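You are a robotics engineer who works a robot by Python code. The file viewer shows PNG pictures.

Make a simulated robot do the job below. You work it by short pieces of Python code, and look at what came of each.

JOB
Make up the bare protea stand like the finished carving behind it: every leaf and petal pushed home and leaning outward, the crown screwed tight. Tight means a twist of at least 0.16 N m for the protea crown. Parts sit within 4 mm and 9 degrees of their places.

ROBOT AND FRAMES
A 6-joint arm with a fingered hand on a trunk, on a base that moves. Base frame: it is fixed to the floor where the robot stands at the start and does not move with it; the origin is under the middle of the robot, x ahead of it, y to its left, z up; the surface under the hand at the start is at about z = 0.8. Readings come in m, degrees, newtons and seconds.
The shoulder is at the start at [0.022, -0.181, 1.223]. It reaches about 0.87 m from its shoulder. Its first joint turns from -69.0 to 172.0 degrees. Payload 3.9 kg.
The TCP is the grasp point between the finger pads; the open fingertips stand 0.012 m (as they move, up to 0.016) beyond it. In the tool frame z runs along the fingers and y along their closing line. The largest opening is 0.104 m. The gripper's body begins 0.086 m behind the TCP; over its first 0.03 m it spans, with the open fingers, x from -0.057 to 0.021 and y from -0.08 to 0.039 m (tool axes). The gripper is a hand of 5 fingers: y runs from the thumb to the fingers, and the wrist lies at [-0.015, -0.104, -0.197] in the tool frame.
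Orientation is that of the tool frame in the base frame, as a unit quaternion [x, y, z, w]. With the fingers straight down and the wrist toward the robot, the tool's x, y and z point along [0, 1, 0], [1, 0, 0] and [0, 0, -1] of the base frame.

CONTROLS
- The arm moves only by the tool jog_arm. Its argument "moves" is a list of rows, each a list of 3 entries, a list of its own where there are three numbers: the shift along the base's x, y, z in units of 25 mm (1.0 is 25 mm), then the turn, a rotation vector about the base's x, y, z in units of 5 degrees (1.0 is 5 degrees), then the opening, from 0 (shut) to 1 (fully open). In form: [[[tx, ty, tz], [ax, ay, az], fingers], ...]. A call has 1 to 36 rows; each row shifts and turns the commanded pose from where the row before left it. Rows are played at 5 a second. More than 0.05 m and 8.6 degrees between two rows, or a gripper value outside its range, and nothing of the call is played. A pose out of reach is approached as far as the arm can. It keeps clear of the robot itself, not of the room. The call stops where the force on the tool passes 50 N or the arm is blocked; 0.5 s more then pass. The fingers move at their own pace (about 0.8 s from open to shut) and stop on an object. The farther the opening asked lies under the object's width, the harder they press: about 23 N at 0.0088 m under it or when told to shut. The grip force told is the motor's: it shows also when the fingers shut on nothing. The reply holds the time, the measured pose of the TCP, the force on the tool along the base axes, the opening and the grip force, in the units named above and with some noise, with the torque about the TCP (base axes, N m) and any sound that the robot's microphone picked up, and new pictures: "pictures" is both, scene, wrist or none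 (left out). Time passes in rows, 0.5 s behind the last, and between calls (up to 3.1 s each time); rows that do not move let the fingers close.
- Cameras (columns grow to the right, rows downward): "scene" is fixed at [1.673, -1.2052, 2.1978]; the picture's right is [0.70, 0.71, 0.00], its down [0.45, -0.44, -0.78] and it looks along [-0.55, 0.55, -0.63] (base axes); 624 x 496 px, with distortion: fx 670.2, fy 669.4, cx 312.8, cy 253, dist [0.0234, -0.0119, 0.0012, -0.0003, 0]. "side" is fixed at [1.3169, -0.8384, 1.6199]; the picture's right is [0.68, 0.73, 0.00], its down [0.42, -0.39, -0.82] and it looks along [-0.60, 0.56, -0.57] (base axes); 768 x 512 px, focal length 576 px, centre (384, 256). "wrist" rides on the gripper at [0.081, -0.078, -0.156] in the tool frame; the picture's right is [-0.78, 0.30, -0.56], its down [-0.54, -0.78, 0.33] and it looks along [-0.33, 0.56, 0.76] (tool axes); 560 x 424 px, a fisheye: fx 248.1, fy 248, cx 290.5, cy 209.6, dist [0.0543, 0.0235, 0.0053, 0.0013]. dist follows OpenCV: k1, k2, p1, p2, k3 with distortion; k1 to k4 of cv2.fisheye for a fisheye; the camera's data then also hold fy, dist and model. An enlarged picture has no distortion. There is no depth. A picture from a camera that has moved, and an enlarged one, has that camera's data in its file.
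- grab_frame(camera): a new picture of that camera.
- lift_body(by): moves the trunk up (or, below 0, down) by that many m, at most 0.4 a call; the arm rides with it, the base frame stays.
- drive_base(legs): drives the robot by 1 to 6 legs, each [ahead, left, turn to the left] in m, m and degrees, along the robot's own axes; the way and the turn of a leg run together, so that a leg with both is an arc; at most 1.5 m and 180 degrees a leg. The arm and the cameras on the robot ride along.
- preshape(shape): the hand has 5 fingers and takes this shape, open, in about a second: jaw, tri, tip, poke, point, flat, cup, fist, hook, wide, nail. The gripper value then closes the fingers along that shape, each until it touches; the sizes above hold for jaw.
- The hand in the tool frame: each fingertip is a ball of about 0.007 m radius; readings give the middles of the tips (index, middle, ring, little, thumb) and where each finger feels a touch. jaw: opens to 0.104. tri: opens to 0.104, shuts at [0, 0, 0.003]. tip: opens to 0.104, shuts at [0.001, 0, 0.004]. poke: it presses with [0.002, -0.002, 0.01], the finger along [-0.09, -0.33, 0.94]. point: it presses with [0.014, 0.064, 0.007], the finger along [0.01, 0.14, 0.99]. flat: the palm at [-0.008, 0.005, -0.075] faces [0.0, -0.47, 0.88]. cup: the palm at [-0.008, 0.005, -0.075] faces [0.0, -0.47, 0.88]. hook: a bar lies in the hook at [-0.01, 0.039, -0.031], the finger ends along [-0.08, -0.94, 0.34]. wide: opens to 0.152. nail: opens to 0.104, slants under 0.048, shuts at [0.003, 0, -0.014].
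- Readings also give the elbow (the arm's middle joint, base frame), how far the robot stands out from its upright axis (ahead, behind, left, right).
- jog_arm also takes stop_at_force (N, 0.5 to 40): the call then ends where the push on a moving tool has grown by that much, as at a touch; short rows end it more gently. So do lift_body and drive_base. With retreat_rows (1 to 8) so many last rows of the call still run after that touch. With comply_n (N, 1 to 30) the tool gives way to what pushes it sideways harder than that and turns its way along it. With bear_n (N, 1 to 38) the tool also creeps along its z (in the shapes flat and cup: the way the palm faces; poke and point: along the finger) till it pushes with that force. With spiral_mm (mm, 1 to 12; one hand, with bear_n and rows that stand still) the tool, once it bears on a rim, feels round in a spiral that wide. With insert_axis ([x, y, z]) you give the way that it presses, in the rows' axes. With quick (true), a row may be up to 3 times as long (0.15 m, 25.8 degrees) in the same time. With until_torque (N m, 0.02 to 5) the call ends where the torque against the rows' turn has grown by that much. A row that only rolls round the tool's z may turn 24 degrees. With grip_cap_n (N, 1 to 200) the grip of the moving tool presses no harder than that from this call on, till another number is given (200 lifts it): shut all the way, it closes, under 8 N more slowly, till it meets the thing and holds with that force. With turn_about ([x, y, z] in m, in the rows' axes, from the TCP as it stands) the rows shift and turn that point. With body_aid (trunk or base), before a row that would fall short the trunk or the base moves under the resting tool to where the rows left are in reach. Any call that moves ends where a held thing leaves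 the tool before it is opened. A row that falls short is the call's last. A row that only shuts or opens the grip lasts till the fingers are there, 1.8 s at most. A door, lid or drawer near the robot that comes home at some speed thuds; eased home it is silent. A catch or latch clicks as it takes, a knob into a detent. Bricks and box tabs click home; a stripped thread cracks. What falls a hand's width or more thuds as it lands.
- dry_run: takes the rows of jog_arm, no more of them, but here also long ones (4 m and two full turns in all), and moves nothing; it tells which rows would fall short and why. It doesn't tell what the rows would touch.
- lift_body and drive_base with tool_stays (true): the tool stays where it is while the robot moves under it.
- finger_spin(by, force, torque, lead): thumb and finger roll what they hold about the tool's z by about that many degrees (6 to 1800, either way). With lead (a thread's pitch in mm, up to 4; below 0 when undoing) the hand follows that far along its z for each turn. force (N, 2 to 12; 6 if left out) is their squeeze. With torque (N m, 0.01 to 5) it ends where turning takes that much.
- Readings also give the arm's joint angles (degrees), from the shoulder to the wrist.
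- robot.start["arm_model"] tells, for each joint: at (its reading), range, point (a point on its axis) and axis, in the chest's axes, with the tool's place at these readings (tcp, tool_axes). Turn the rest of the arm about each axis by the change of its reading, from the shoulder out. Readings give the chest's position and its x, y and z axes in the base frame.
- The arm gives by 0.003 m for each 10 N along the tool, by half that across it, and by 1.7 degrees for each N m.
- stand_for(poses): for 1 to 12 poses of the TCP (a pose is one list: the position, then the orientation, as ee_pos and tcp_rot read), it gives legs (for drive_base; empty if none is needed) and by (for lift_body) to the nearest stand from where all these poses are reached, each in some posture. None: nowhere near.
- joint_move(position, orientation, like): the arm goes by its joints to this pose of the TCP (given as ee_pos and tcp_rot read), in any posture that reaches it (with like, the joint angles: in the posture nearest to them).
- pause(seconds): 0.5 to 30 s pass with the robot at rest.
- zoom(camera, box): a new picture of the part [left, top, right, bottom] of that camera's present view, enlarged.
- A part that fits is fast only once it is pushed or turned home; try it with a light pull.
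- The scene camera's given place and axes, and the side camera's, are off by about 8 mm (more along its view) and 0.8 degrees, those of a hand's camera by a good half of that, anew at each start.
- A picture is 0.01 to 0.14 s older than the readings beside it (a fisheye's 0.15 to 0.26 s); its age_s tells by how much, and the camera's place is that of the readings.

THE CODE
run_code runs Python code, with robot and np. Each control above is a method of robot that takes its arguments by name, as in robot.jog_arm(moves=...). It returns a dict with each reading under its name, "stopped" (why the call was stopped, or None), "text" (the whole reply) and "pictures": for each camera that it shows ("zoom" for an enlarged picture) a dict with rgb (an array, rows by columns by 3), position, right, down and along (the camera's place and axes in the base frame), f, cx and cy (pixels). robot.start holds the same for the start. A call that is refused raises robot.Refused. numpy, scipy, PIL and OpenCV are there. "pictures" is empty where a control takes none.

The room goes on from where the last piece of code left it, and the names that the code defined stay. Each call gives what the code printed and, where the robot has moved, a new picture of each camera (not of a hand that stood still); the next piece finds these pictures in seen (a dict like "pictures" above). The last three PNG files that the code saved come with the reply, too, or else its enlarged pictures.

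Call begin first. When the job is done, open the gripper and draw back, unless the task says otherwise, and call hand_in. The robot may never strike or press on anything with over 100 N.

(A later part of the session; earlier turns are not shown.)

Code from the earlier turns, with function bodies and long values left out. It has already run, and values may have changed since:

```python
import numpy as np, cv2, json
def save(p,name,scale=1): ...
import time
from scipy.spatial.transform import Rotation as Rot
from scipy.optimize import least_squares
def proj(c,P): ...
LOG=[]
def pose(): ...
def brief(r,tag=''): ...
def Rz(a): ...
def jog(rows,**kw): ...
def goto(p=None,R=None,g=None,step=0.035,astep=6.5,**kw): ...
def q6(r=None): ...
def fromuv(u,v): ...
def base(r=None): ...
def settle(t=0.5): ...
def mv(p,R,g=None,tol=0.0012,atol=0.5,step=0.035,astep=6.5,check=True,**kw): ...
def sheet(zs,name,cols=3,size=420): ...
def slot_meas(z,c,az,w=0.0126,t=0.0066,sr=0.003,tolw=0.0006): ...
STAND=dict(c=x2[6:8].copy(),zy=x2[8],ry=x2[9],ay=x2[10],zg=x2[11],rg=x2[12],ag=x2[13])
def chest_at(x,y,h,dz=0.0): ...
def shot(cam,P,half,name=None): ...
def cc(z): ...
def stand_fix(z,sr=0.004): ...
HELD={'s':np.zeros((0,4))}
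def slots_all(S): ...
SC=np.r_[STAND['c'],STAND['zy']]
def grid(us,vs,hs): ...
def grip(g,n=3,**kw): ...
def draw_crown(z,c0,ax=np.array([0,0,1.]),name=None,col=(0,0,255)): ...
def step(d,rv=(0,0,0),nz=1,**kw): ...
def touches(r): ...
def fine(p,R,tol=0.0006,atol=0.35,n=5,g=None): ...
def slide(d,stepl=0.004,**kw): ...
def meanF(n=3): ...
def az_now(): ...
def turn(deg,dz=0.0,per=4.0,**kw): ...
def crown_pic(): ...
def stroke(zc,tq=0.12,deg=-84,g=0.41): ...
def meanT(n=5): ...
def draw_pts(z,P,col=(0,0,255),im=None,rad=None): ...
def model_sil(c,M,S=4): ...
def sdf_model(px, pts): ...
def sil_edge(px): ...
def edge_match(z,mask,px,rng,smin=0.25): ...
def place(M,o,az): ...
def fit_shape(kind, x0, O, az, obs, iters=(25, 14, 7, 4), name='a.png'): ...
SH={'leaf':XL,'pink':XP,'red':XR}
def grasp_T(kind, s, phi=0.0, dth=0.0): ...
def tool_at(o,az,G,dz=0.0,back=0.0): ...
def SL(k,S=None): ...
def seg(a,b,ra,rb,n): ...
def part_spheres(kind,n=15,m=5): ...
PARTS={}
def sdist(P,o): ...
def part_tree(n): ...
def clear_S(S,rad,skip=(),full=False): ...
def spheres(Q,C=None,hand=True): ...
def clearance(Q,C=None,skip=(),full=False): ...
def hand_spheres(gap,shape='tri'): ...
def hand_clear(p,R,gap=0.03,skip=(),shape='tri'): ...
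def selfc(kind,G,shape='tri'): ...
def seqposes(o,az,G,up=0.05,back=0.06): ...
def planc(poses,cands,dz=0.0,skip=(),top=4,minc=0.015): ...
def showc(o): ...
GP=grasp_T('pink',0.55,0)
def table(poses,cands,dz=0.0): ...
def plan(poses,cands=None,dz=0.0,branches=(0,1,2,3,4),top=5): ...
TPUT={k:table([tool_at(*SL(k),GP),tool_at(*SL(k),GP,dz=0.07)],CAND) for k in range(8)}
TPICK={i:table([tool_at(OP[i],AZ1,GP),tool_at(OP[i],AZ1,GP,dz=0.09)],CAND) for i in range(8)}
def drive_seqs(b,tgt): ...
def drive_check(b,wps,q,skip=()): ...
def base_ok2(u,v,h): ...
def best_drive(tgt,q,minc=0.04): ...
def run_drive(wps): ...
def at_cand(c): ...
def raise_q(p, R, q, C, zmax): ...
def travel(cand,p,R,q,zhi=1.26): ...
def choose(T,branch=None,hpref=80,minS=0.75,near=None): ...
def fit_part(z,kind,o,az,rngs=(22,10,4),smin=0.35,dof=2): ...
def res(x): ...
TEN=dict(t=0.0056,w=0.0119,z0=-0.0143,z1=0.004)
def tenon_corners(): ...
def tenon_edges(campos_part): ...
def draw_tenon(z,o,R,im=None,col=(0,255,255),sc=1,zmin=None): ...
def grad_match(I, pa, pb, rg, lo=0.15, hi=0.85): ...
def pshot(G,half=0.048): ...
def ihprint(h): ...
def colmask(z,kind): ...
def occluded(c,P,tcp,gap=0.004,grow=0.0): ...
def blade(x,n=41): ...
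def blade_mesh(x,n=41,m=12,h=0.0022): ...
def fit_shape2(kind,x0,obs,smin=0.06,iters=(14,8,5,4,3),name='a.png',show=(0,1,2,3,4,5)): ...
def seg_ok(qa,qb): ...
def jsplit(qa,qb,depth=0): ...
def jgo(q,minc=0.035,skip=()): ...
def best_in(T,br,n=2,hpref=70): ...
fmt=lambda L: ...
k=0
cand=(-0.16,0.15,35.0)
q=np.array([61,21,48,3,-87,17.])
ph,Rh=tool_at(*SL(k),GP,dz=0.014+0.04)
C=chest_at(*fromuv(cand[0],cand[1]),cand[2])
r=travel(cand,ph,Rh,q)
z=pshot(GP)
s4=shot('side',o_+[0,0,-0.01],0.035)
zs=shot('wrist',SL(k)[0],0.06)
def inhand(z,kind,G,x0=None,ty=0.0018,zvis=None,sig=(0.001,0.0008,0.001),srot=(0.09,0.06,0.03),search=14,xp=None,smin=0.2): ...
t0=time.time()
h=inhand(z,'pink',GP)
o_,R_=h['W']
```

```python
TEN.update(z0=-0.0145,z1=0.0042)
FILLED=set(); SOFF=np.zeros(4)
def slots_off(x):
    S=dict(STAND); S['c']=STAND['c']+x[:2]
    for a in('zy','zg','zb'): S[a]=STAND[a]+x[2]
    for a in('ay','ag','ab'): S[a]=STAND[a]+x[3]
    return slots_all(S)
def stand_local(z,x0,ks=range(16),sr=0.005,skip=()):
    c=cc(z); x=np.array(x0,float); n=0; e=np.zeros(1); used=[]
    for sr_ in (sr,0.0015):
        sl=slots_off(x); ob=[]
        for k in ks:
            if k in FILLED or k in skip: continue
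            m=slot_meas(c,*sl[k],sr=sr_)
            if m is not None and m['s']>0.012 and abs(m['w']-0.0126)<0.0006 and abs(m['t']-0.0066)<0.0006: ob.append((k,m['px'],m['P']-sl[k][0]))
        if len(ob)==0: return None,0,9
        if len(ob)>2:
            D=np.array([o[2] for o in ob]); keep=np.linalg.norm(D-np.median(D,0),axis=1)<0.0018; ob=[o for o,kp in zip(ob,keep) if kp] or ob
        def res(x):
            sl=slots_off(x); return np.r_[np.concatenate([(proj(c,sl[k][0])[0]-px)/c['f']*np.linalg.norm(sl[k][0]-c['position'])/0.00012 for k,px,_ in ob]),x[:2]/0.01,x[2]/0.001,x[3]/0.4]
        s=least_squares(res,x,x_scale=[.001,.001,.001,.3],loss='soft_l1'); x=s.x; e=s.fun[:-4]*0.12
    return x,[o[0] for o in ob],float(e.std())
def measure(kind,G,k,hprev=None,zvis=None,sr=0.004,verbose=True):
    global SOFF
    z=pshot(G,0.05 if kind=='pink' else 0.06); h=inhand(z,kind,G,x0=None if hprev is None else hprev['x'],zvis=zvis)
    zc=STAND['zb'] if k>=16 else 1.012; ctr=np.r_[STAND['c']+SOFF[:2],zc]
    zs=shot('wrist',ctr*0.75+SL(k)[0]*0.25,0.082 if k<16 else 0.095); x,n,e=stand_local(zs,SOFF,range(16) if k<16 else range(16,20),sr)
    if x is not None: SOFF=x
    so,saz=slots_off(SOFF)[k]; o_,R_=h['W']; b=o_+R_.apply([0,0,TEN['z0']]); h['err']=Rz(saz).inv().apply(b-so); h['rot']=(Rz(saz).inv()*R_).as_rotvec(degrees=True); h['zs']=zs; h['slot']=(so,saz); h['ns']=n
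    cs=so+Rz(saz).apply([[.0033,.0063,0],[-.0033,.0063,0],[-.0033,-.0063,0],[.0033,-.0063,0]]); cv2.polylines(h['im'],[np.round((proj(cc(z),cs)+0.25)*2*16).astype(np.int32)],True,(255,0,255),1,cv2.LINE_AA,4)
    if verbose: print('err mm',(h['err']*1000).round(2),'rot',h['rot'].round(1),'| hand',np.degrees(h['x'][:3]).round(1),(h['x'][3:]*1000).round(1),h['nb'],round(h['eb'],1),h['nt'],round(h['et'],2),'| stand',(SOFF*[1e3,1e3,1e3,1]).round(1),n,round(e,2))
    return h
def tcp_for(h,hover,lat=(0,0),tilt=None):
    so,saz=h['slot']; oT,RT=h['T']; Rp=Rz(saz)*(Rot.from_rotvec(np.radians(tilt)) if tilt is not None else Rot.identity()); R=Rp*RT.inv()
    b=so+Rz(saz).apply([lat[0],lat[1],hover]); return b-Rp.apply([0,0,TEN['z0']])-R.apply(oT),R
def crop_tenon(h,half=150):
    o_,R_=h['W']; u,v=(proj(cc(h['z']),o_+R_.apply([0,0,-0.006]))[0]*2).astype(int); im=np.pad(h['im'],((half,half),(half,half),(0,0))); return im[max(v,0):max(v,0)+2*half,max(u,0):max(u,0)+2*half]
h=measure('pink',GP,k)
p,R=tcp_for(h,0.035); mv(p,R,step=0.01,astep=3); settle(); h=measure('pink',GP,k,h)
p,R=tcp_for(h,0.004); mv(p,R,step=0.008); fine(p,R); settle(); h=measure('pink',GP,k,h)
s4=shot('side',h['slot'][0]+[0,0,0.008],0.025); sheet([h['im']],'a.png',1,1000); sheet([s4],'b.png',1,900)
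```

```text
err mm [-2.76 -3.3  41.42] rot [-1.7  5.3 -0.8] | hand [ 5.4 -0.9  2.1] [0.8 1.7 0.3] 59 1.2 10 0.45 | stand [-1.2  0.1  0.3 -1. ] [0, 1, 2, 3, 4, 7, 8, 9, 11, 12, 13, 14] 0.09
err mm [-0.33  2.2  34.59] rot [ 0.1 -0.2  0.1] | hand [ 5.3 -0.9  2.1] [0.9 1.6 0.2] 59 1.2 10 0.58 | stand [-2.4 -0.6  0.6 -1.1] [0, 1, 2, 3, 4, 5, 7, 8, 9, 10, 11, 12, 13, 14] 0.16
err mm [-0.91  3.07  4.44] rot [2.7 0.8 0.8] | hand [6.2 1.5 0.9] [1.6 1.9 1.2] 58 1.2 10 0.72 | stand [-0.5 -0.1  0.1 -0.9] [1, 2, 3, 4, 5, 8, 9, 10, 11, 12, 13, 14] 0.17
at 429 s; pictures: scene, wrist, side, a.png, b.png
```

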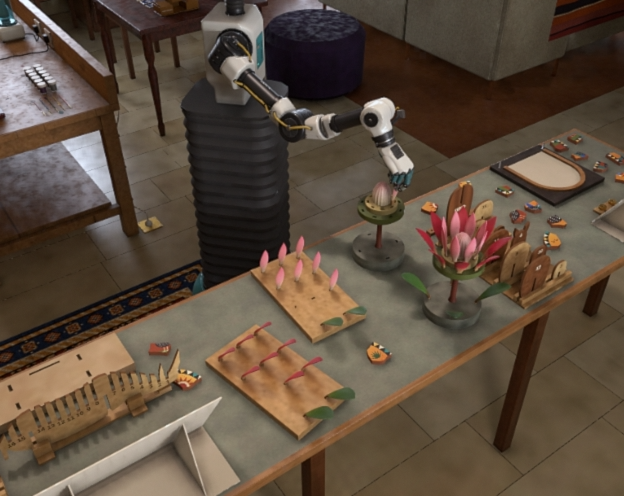

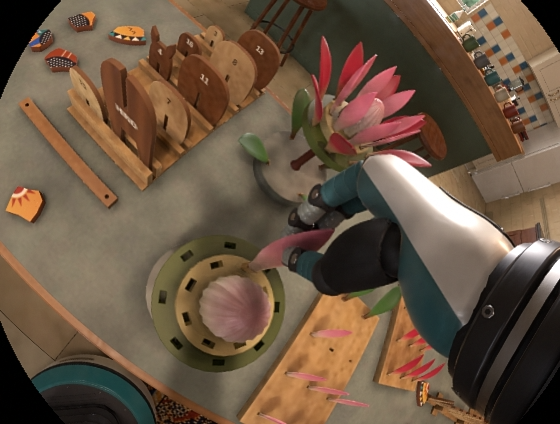

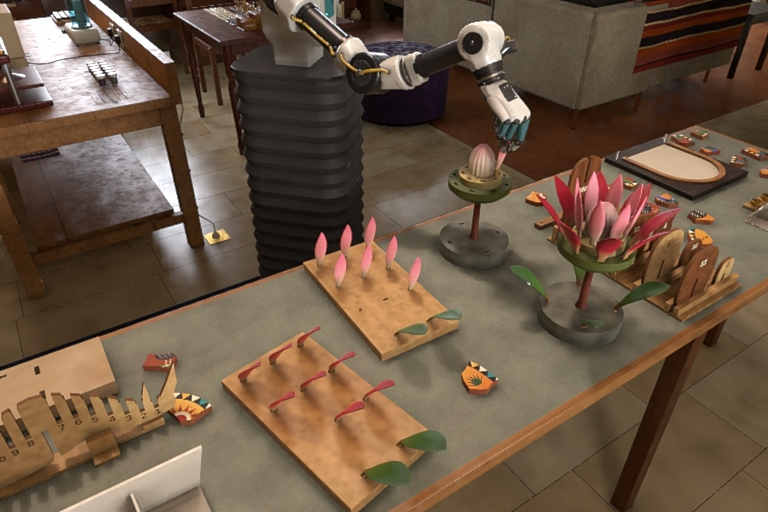

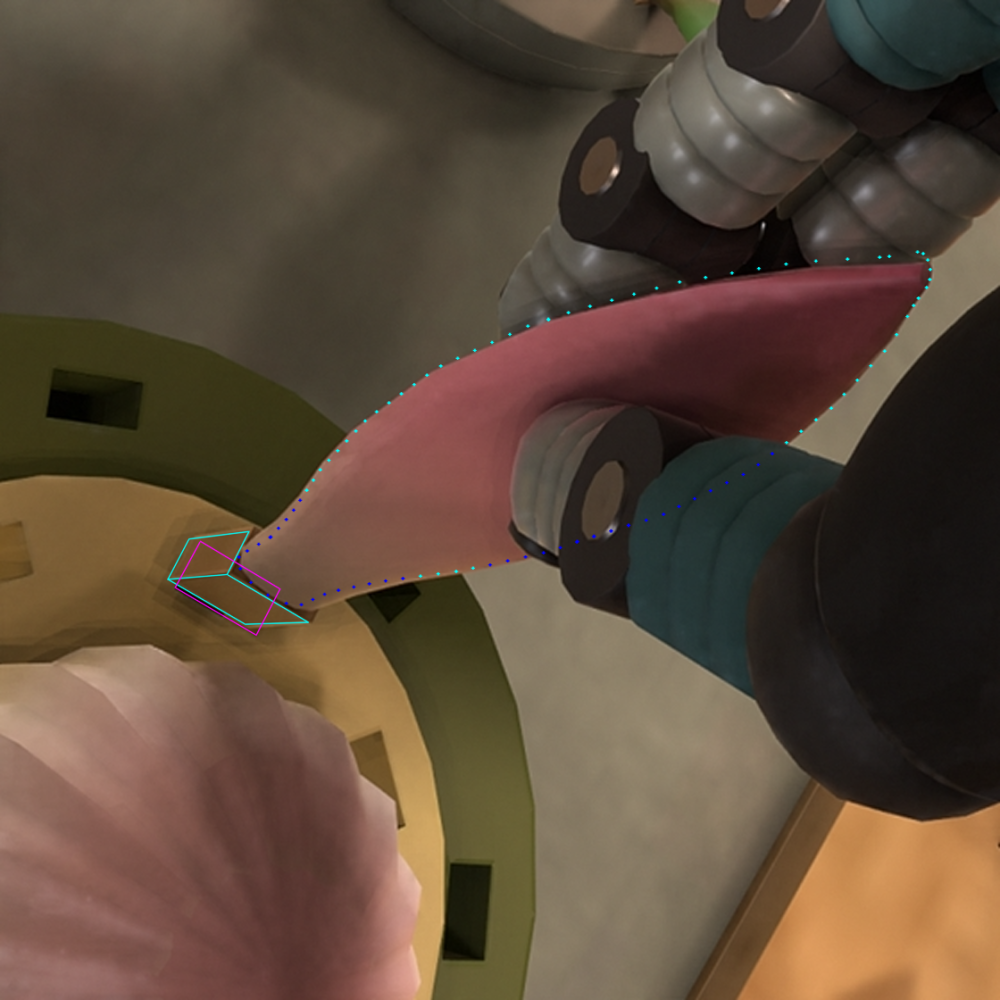

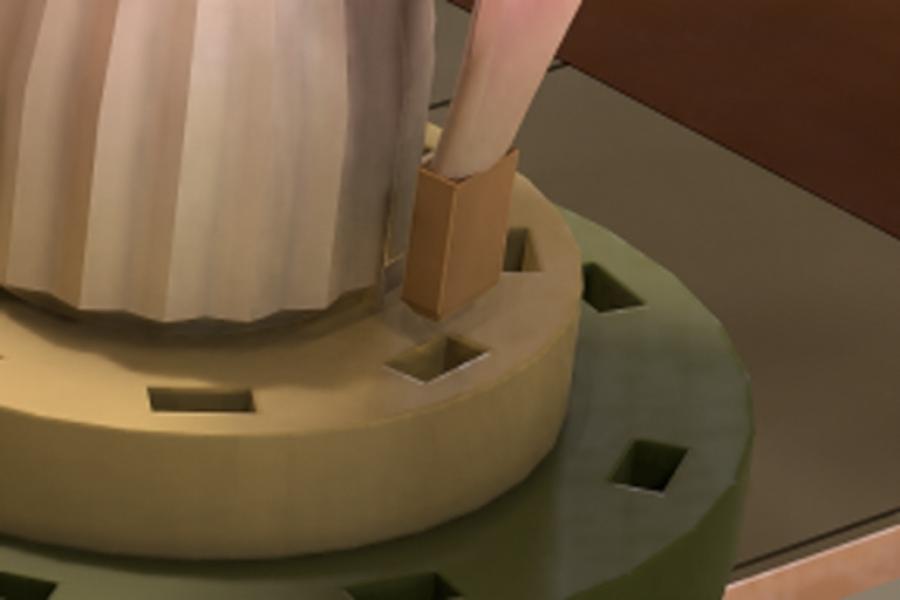

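```python
for x in LOG[-8:]: print(x['time_s'],x['ft_force'],x['grasp_force'],np.array(x['fingertips'])[[0,1,4]].round(4).tolist())
cr=[crop_tenon(h)]
settle(2); h=measure('pink',GP,k,h); cr.append(crop_tenon(h))
for it in range(3):
    p,R=tcp_for(h,0.002); goto(p,R,step=0.003,astep=1.5); settle(); h=measure('pink',GP,k,h); cr.append(crop_tenon(h))
s4=shot('side',h['slot'][0]+[0,0,0.008],0.025); sheet(cr,'a.png',3,500); sheet([s4],'b.png',1,900)
```

```text
423.4 [-0.2, 0.0, 0.0] 22.9 [[0.0079, 0.0084, 0.0032], [-0.0076, 0.0085, 0.0025], [0.0007, -0.0046, 0.0017]]
424.8 [-0.3, -0.3, 0.0] 22.9 [[0.0079, 0.0084, 0.0032], [-0.0076, 0.0085, 0.0025], [0.0007, -0.0046, 0.0017]]
425.5 [-0.8, -0.3, 0.6] 23.2 [[0.0079, 0.0084, 0.0032], [-0.0076, 0.0085, 0.0025], [0.0007, -0.0046, 0.0017]]
426.0 [0.5, 0.8, 0.1] 23.1 [[0.0079, 0.0084, 0.0032], [-0.0075, 0.0062, 0.0029], [0.0007, -0.0046, 0.0017]]
426.8 [0.5, 0.0, 0.3] 23.1 [[0.0075, 0.0079, 0.0032], [-0.0057, 0.0067, 0.0031], [0.0018, -0.0057, 0.0019]]
427.3 [-0.2, 0.4, -0.3] 22.6 [[0.0075, 0.0079, 0.0032], [-0.0075, 0.0084, 0.0032], [0.0018, -0.0057, 0.0019]]
428.3 [0.7, -0.7, 0.0] 23.2 [[0.0089, 0.009, 0.0029], [-0.0111, 0.0067, 0.0034], [0.0016, -0.0069, 0.0026]]
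428.8 [0.9, 0.0, -0.5] 22.9 [[0.0089, 0.009, 0.0029], [-0.0084, 0.0068, 0.0035], [0.0017, -0.0054, 0.0021]]
err mm [-2.17  3.2   4.52] rot [2.6 1.8 0.1] | hand [7.1 1.6 1.6] [1.6 1.8 1.5] 61 1.4 10 0.41 | stand [-0.4 -0.2  0.2 -0.9] [1, 2, 3, 4, 5, 8, 9, 10, 11, 12, 13, 14] 0.16
err mm [-0.89 -1.05  1.57] rot [-0.6 -0.3  0.1] | hand [7.  0.7 2. ] [1.  1.7 1.3] 61 1.6 10 0.45 | stand [-1.8 -0.  -0.3 -0.8] [1, 2, 3, 4, 5, 8, 9, 10, 11, 12, 13, 14] 0.18
err mm [0.13 0.64 2.77] rot [0.2 0.1 0.5] | hand [7.  1.2 1.1] [1.2 1.7 0.9] 57 1.4 10 0.59 | stand [-2.  -0.6 -0.  -0.9] [1, 2, 3, 4, 5, 8, 9, 10, 11, 12, 13, 14] 0.19
err mm [-0.21 -0.03  1.99] rot [ 0.2  0.2 -0. ] | hand [7.  1.2 1.2] [1.2 1.7 1. ] 55 1.4 10 0.3 | stand [-1.3 -0.4  0.3 -1. ] [1, 2, 3, 4, 5, 8, 9, 10, 11, 12, 13, 14] 0.17
at 435 s; pictures: scene, wrist, side, a.png, b.png
```

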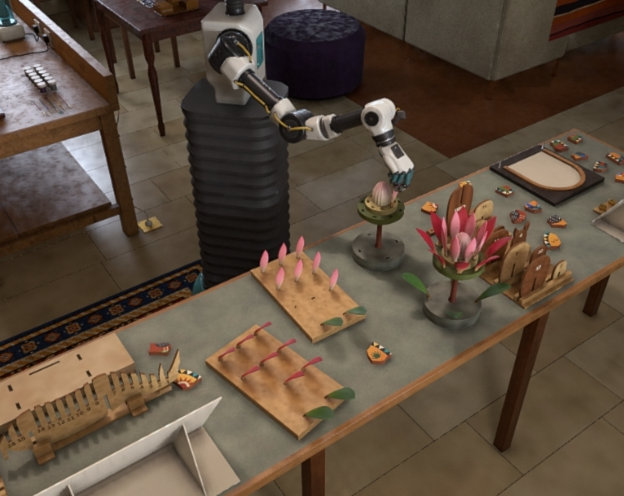

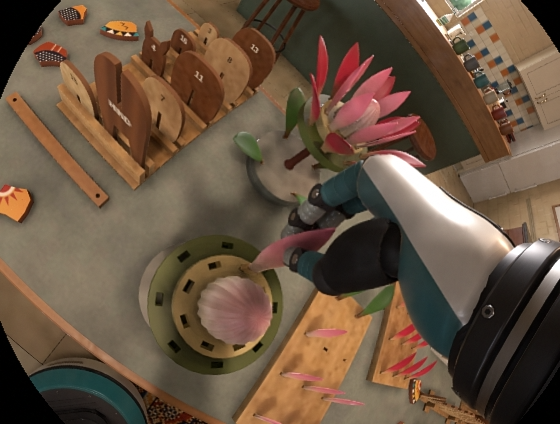

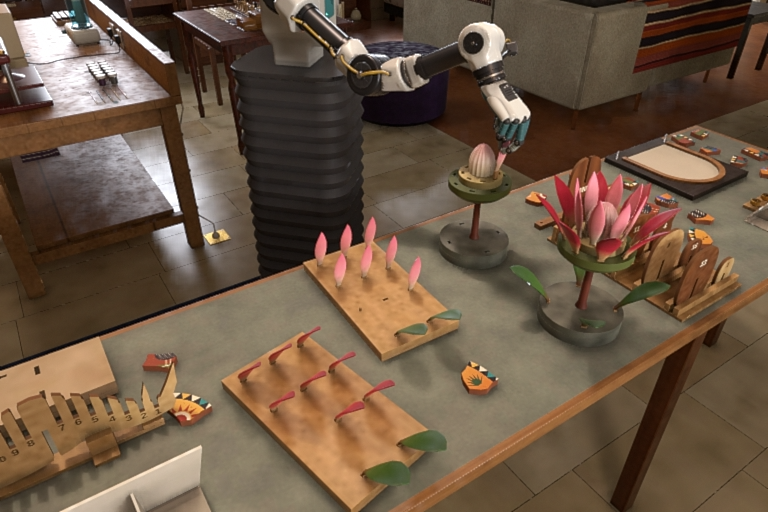

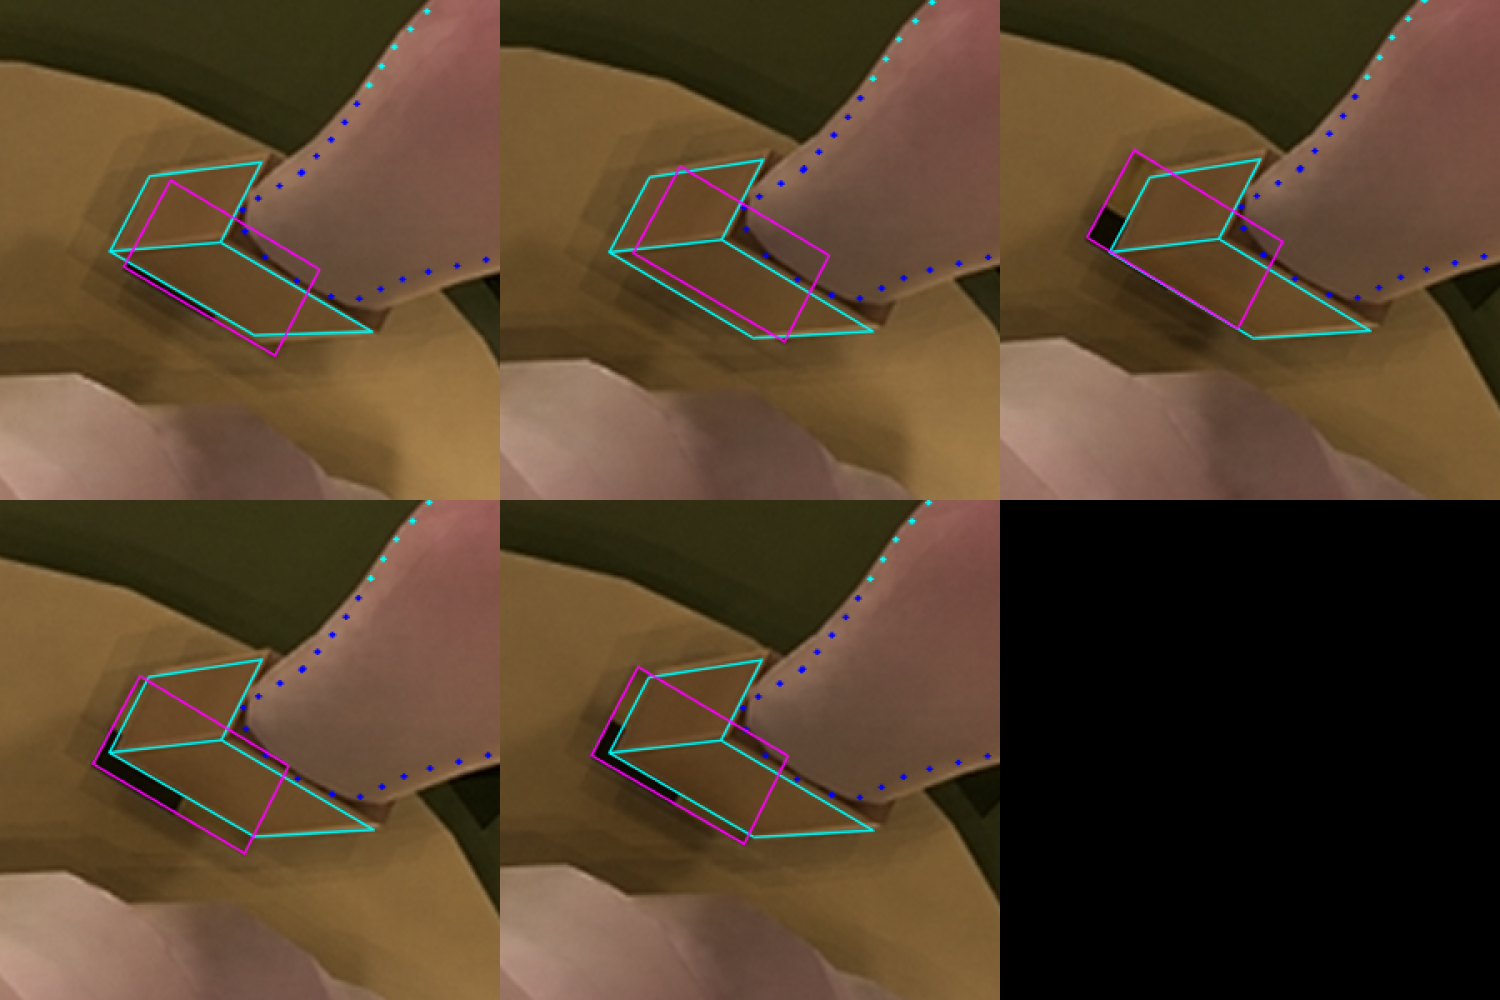

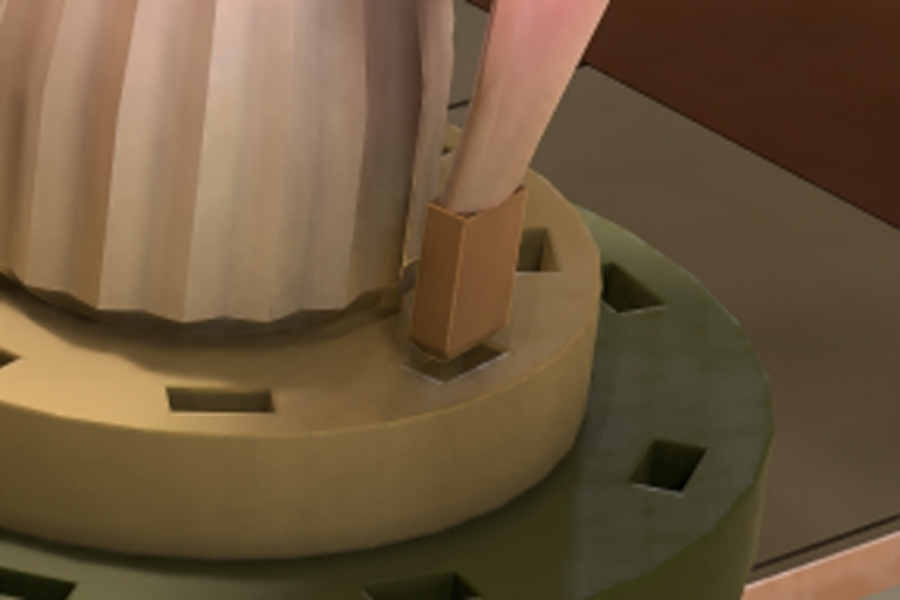

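```python
P0=pose()[0].copy(); cr=[]
r=slide([0,0,-0.006],0.001,stop_at_force=2.5); F,T,r2=meanF(3); print((pose()[0]-P0)*1000,F,T,touches(r)[1:])
h2=measure('pink',GP,k,h,zvis=TEN['z0']+0.005); cr.append(crop_tenon(h2))
s4=shot('side',h['slot'][0]+[0,0,0.008],0.025); sheet(cr,'a.png',1,600); sheet([s4],'b.png',1,900)
```

```text
[-0.6  1.  -5.8] [ 0.08  0.41 -0.08] [0. 0. 0.] []
err mm [ 0.48 -0.99 -4.03] rot [-0.4 -0.5  0.6] | hand [6.4 0.5 0.7] [0.8 1.5 0.7] 57 1.8 10 0.39 | stand [-1.9  0.2  0.5 -1. ] [1, 2, 4, 5, 8, 9, 10, 11, 12, 13, 14] 0.25
at 437 s; pictures: scene, wrist, side, a.png, b.png
```

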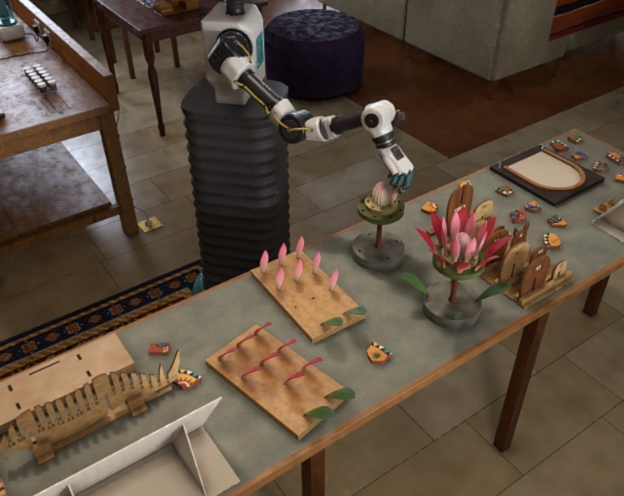

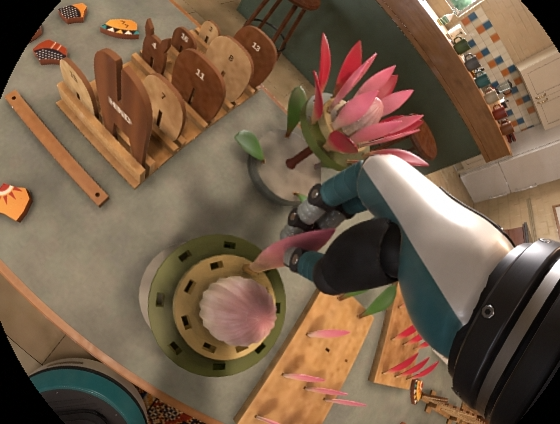

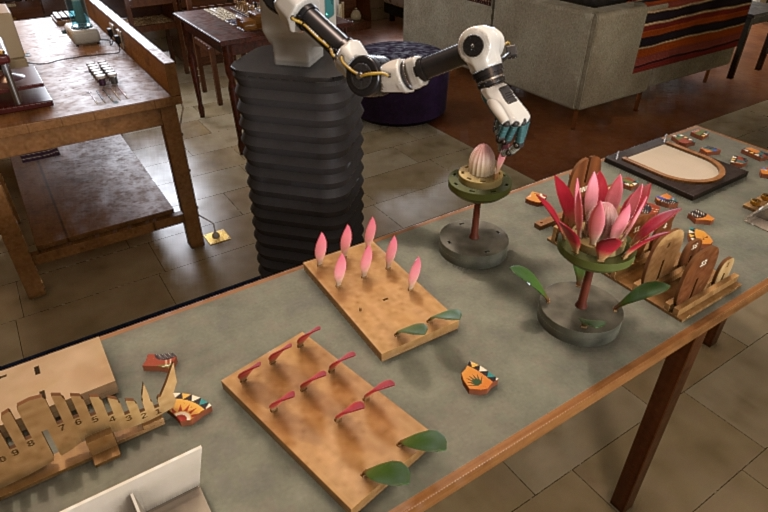

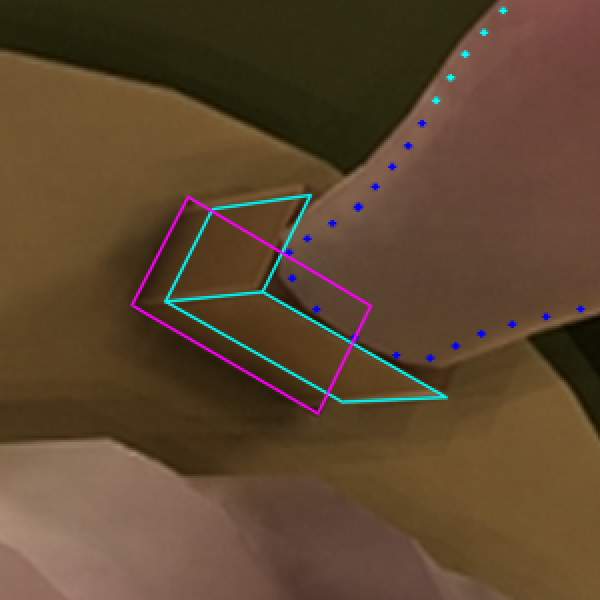

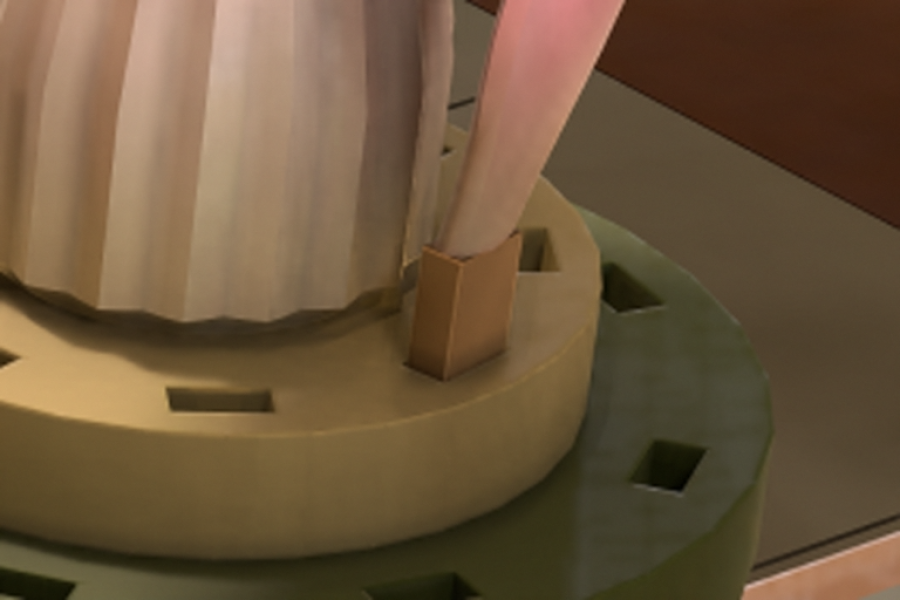

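```python
pics=[]
def sounds(r): return [l for l in r['text'].split('\n') if l.split(':')[0] not in('time_s','ee_pos','tcp_rot','ft_force','mean force','torque','finger_gap','grasp_force','shape','fingertips','touch','joint angles','elbow',"joints allow a turn about the tool's z of",'trunk travel left (down, up)','robot x, y, heading','stands out','chest position','chest axes')]
for it in range(10):
    r=slide([0,0,-0.0015],0.00075,stop_at_force=10); F,T,r2=meanF(3); print((pose()[0]-P0)*1000,F,T,r2['grasp_force'],sounds(r),sounds(r2))
    pics.append(shot('side',h['slot'][0]+[0,0,0.006],0.016))
    if F[2]>9: break
sheet(pics[-9:],'a.png',3,500)
```

```text
[-0.4  1.1 -7.5] [-0.02  0.29 -0.02] [0.02 0.03 0.01] 23.2 [] []
[  1.5   2.2 -10.5] [-0.08 -0.5  -0.16] [0.02 0.01 0.05] 22.9 [] []
[ -0.2   0.9 -10.1] [-0.01  0.06 -0.17] [-0.01  0.   -0.01] 23.3 [] []
[ -0.4   0.5 -13.8] [-0.03  0.33  0.88] [-0.01  0.03 -0.04] 22.8 [] []
[  1.2   1.7 -14. ] [-0.32  0.24  1.55] [ 0.02  0.01 -0.01] 22.4 [] []
[  1.   -0.1 -16.8] [-0.06  0.72  1.49] [0.04 0.01 0.03] 23.3 [] []
[ -0.7   0.4 -18.7] [0.1  0.71 1.19] [ 0.06  0.   -0.03] 23.2 [] []
[ -0.7   1.6 -18.4] [0.31 0.5  2.08] [ 0.01  0.01 -0.02] 22.9 [] []
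[ -0.3   0.5 -19.8] [0.94 0.79 5.1 ] [ 0.05 -0.02 -0.04] 22.9 [] []
[ -1.   -0.7 -18.9] [0.76 0.59 6.57] [-0.01  0.05 -0.04] 23.1 [] []
at 453 s; pictures: scene, wrist, side, a.png
```

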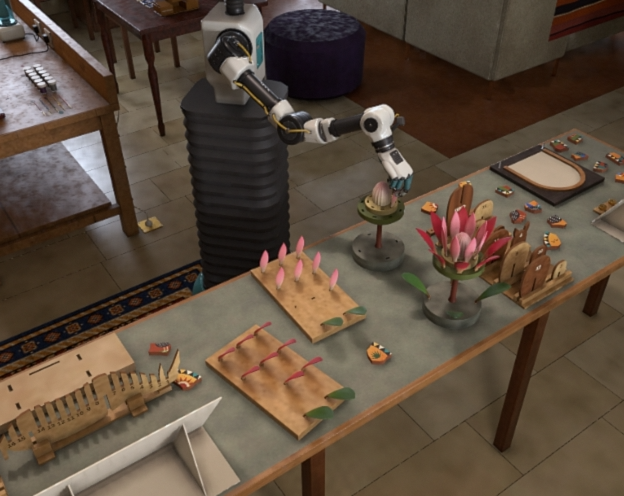

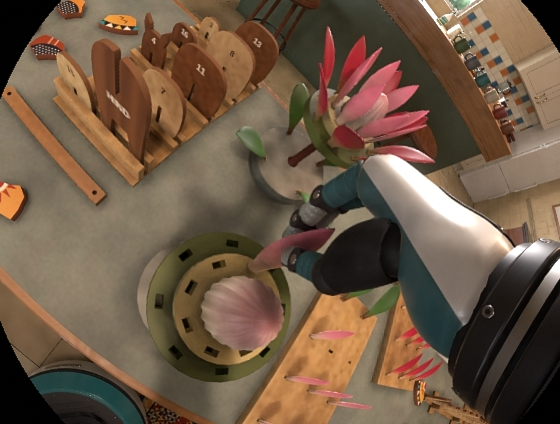

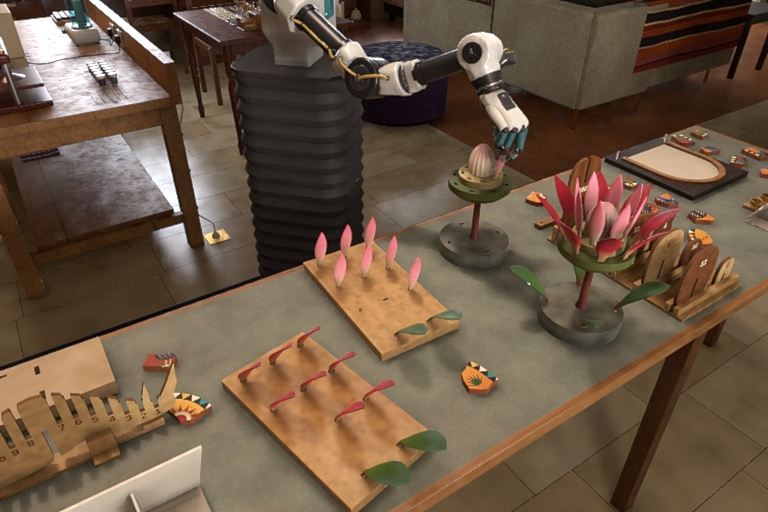

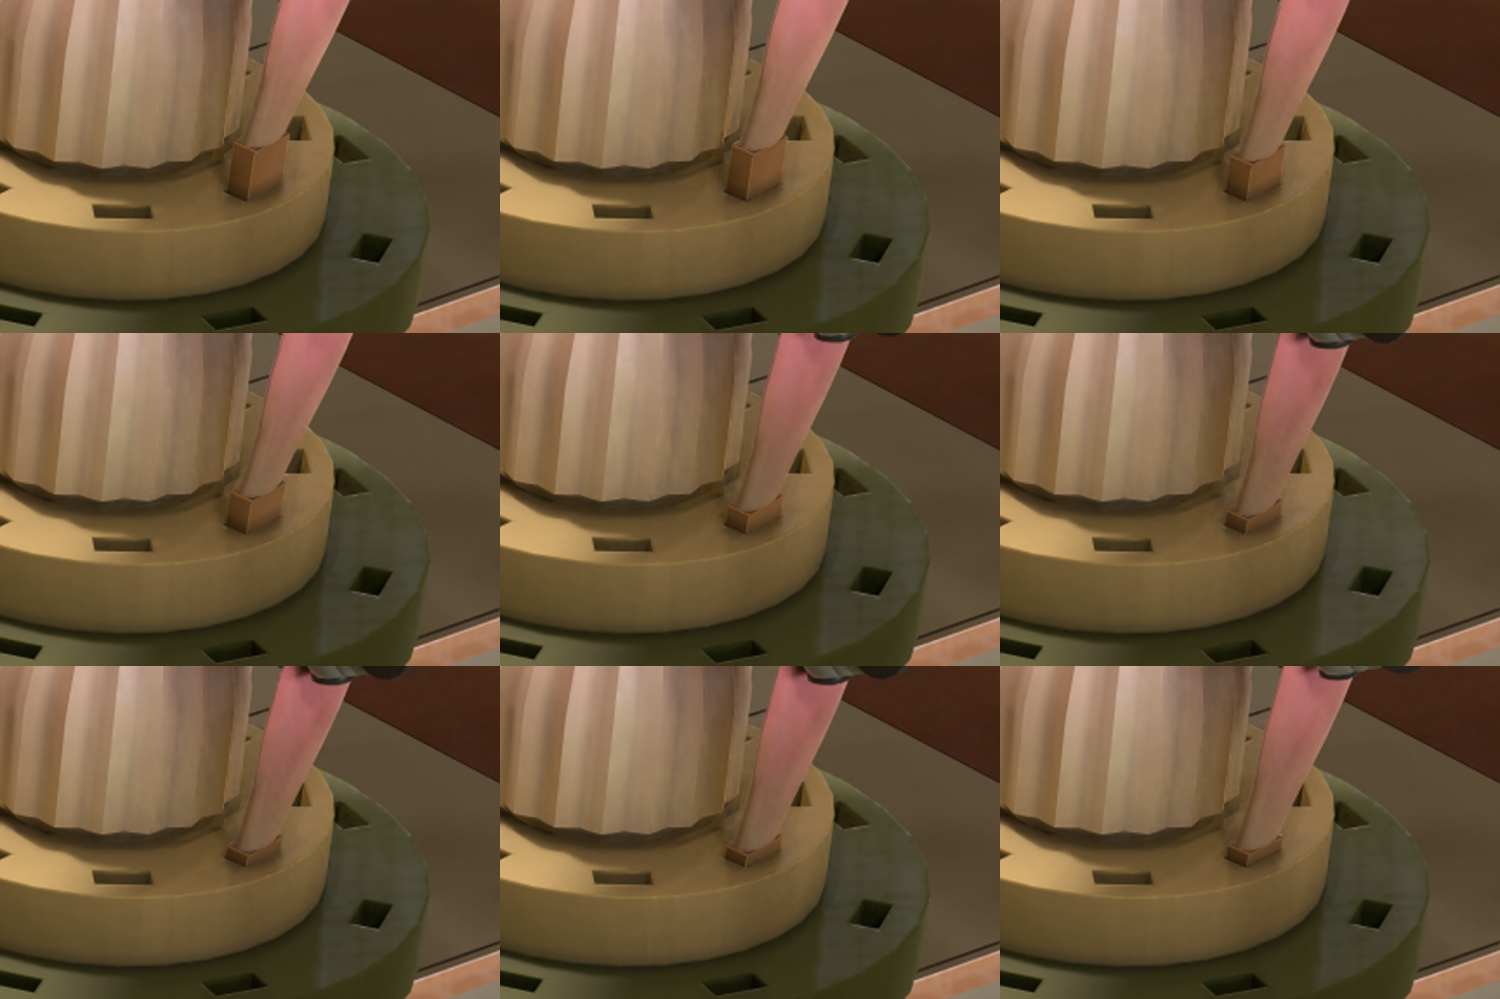

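```python
pics=[]
def st(d,n=2,**kw):
    r=slide([0,0,d],abs(d)/n+1e-9,**kw); F,T,r2=meanF(3); print(((pose()[0]-P0)*1000).round(1),F,r2['grasp_force'],sounds(r),sounds(r2)); pics.append(shot('side',h['slot'][0]+[0,0,0.003],0.012)); return F
for it in range(3):
    F=st(-0.0015,stop_at_force=10)
    if F[2]>9.5: break
for it in range(8):
    F=st(0.0015,stop_at_force=12)
    if F[2]<-1.5: break
sheet(pics[-12:],'a.png',4,400)
```

```text
[ -0.9  -0.3 -19.2] [1.34 0.16 9.15] 23.1 [] []
[  1.5   0.8 -20.5] [ 0.93 -0.44 10.56] 22.9 [] []
[  0.6  -0.5 -20.5] [ 0.42 -0.86  7.94] 22.6 [] []
[  0.5  -0.1 -20.4] [ 0.13 -0.96  5.08] 23.2 [] []
[  0.   -0.3 -20.5] [ 0.32 -0.44  3.54] 23.0 [] []
[  0.5   0.8 -19.5] [-0.57 -0.56 -0.64] 22.9 [] []
[ -0.1   0.  -17.3] [0.24 0.33 2.53] 22.9 [] []
[  0.5  -0.8 -16.2] [-1.76 -0.38 -2.87] 23.1 [] []
at 467 s; pictures: scene, wrist, side, a.png
```

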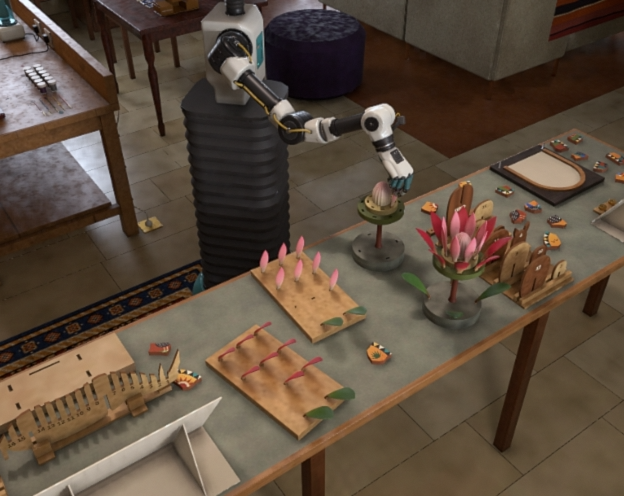

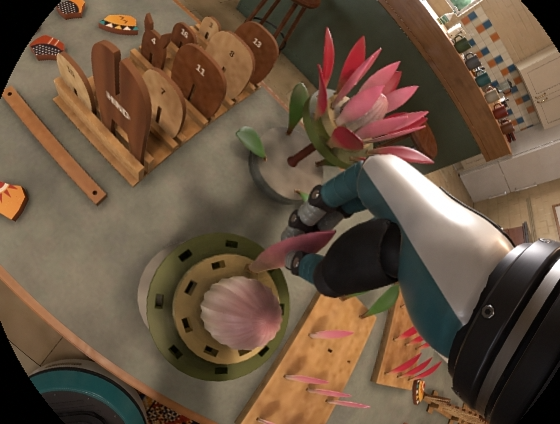

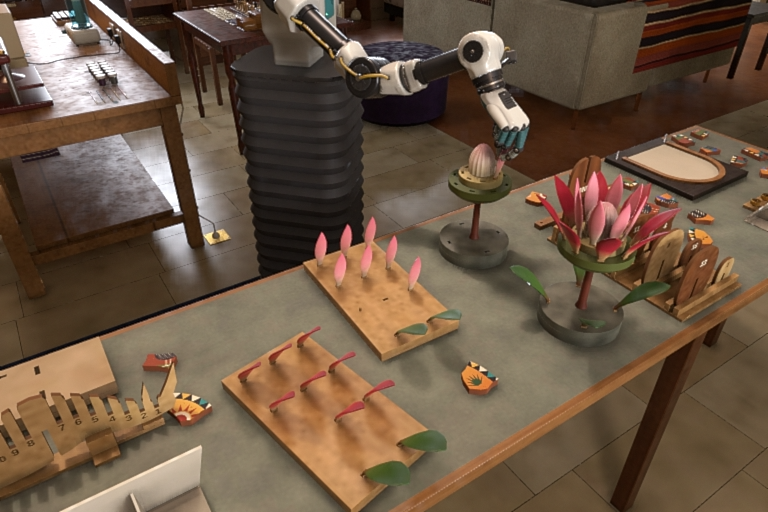

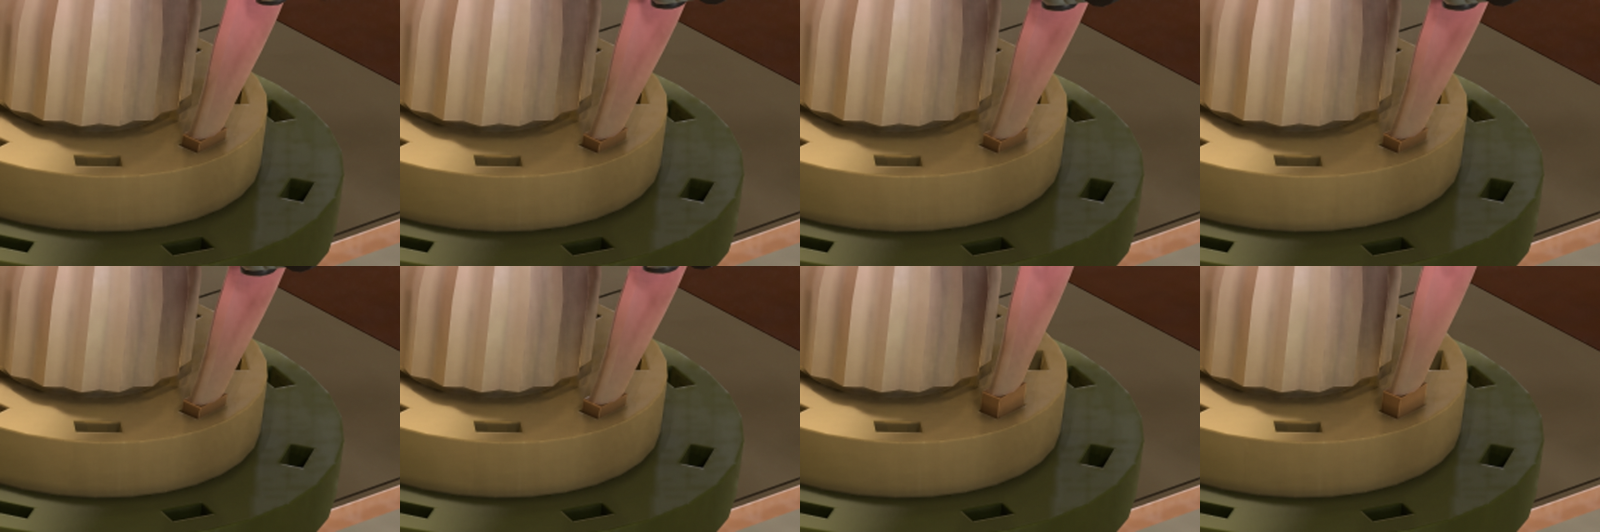

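```python
pics=[]
for it in range(8):
    F=st(-0.0015,stop_at_force=10)
    if F[2]>8: break
r=jog([[[0,0,0],[0,0,0],g] for g in (0.05,0.1,0.16,0.22,0.22)]); brief(r); print(touches(r))
HELD['s']=np.zeros((0,4))
p,R=pose(); r=slide(-R.apply([0,0,0.06]),0.006,stop_at_force=3); brief(r)
PARTS['P6'][1:]=SL(0); FILLED.add(0)
a=shot('side',h['slot'][0]+[0,0,0.004],0.018); b=shot('side',SC+[0,0,0.05],0.075)
zz=shot('wrist',h['slot'][0]+[0.01,0,0.05],0.06); f=fit_part(zz,'pink',*h['slot']); print(f['d'],f['mad'])
sheet([a,b],'a.png',2,768); sheet([f['im']],'b.png',1,800)
```

```text
[  0.9  -0.5 -16.8] [-0.5  -0.44  2.07] 22.7 [] []
[  0.3   1.8 -19.5] [-0.08 -0.55  2.24] 22.8 [] []
[  1.4   0.4 -19.8] [-0.23 -0.92  3.18] 22.9 [] []
[  1.3  -1.1 -18.9] [ 0.09 -2.32  4.48] 22.7 [] []
[  0.9  -0.6 -18.9] [ 1.2  -2.63  6.63] 23.1 [] []
[  1.5   0.3 -20.8] [ 0.16 -1.74  8.76] 22.7 [] []
 t 479.7 p [0.6358 0.1425 1.082 ] q [ 0.694  0.719 -0.042 -0.026] F [-0.8, 0.0, -0.2] T [-0.01, 0.03, -0.01] gap 0.0225 gf 0.2 stop None
[]
 t 482.5 p [0.6409 0.1444 1.1339] q [ 0.693  0.719 -0.044 -0.03 ] F [0.3, -0.4, 0.3] T [0.04, -0.03, 0.0] gap 0.0223 gf 0.0 stop None
[-0.0036  0.0042 -0.0317] 0.7295892471477604
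at 483 s; pictures: scene, wrist, side, a.png, b.png
```

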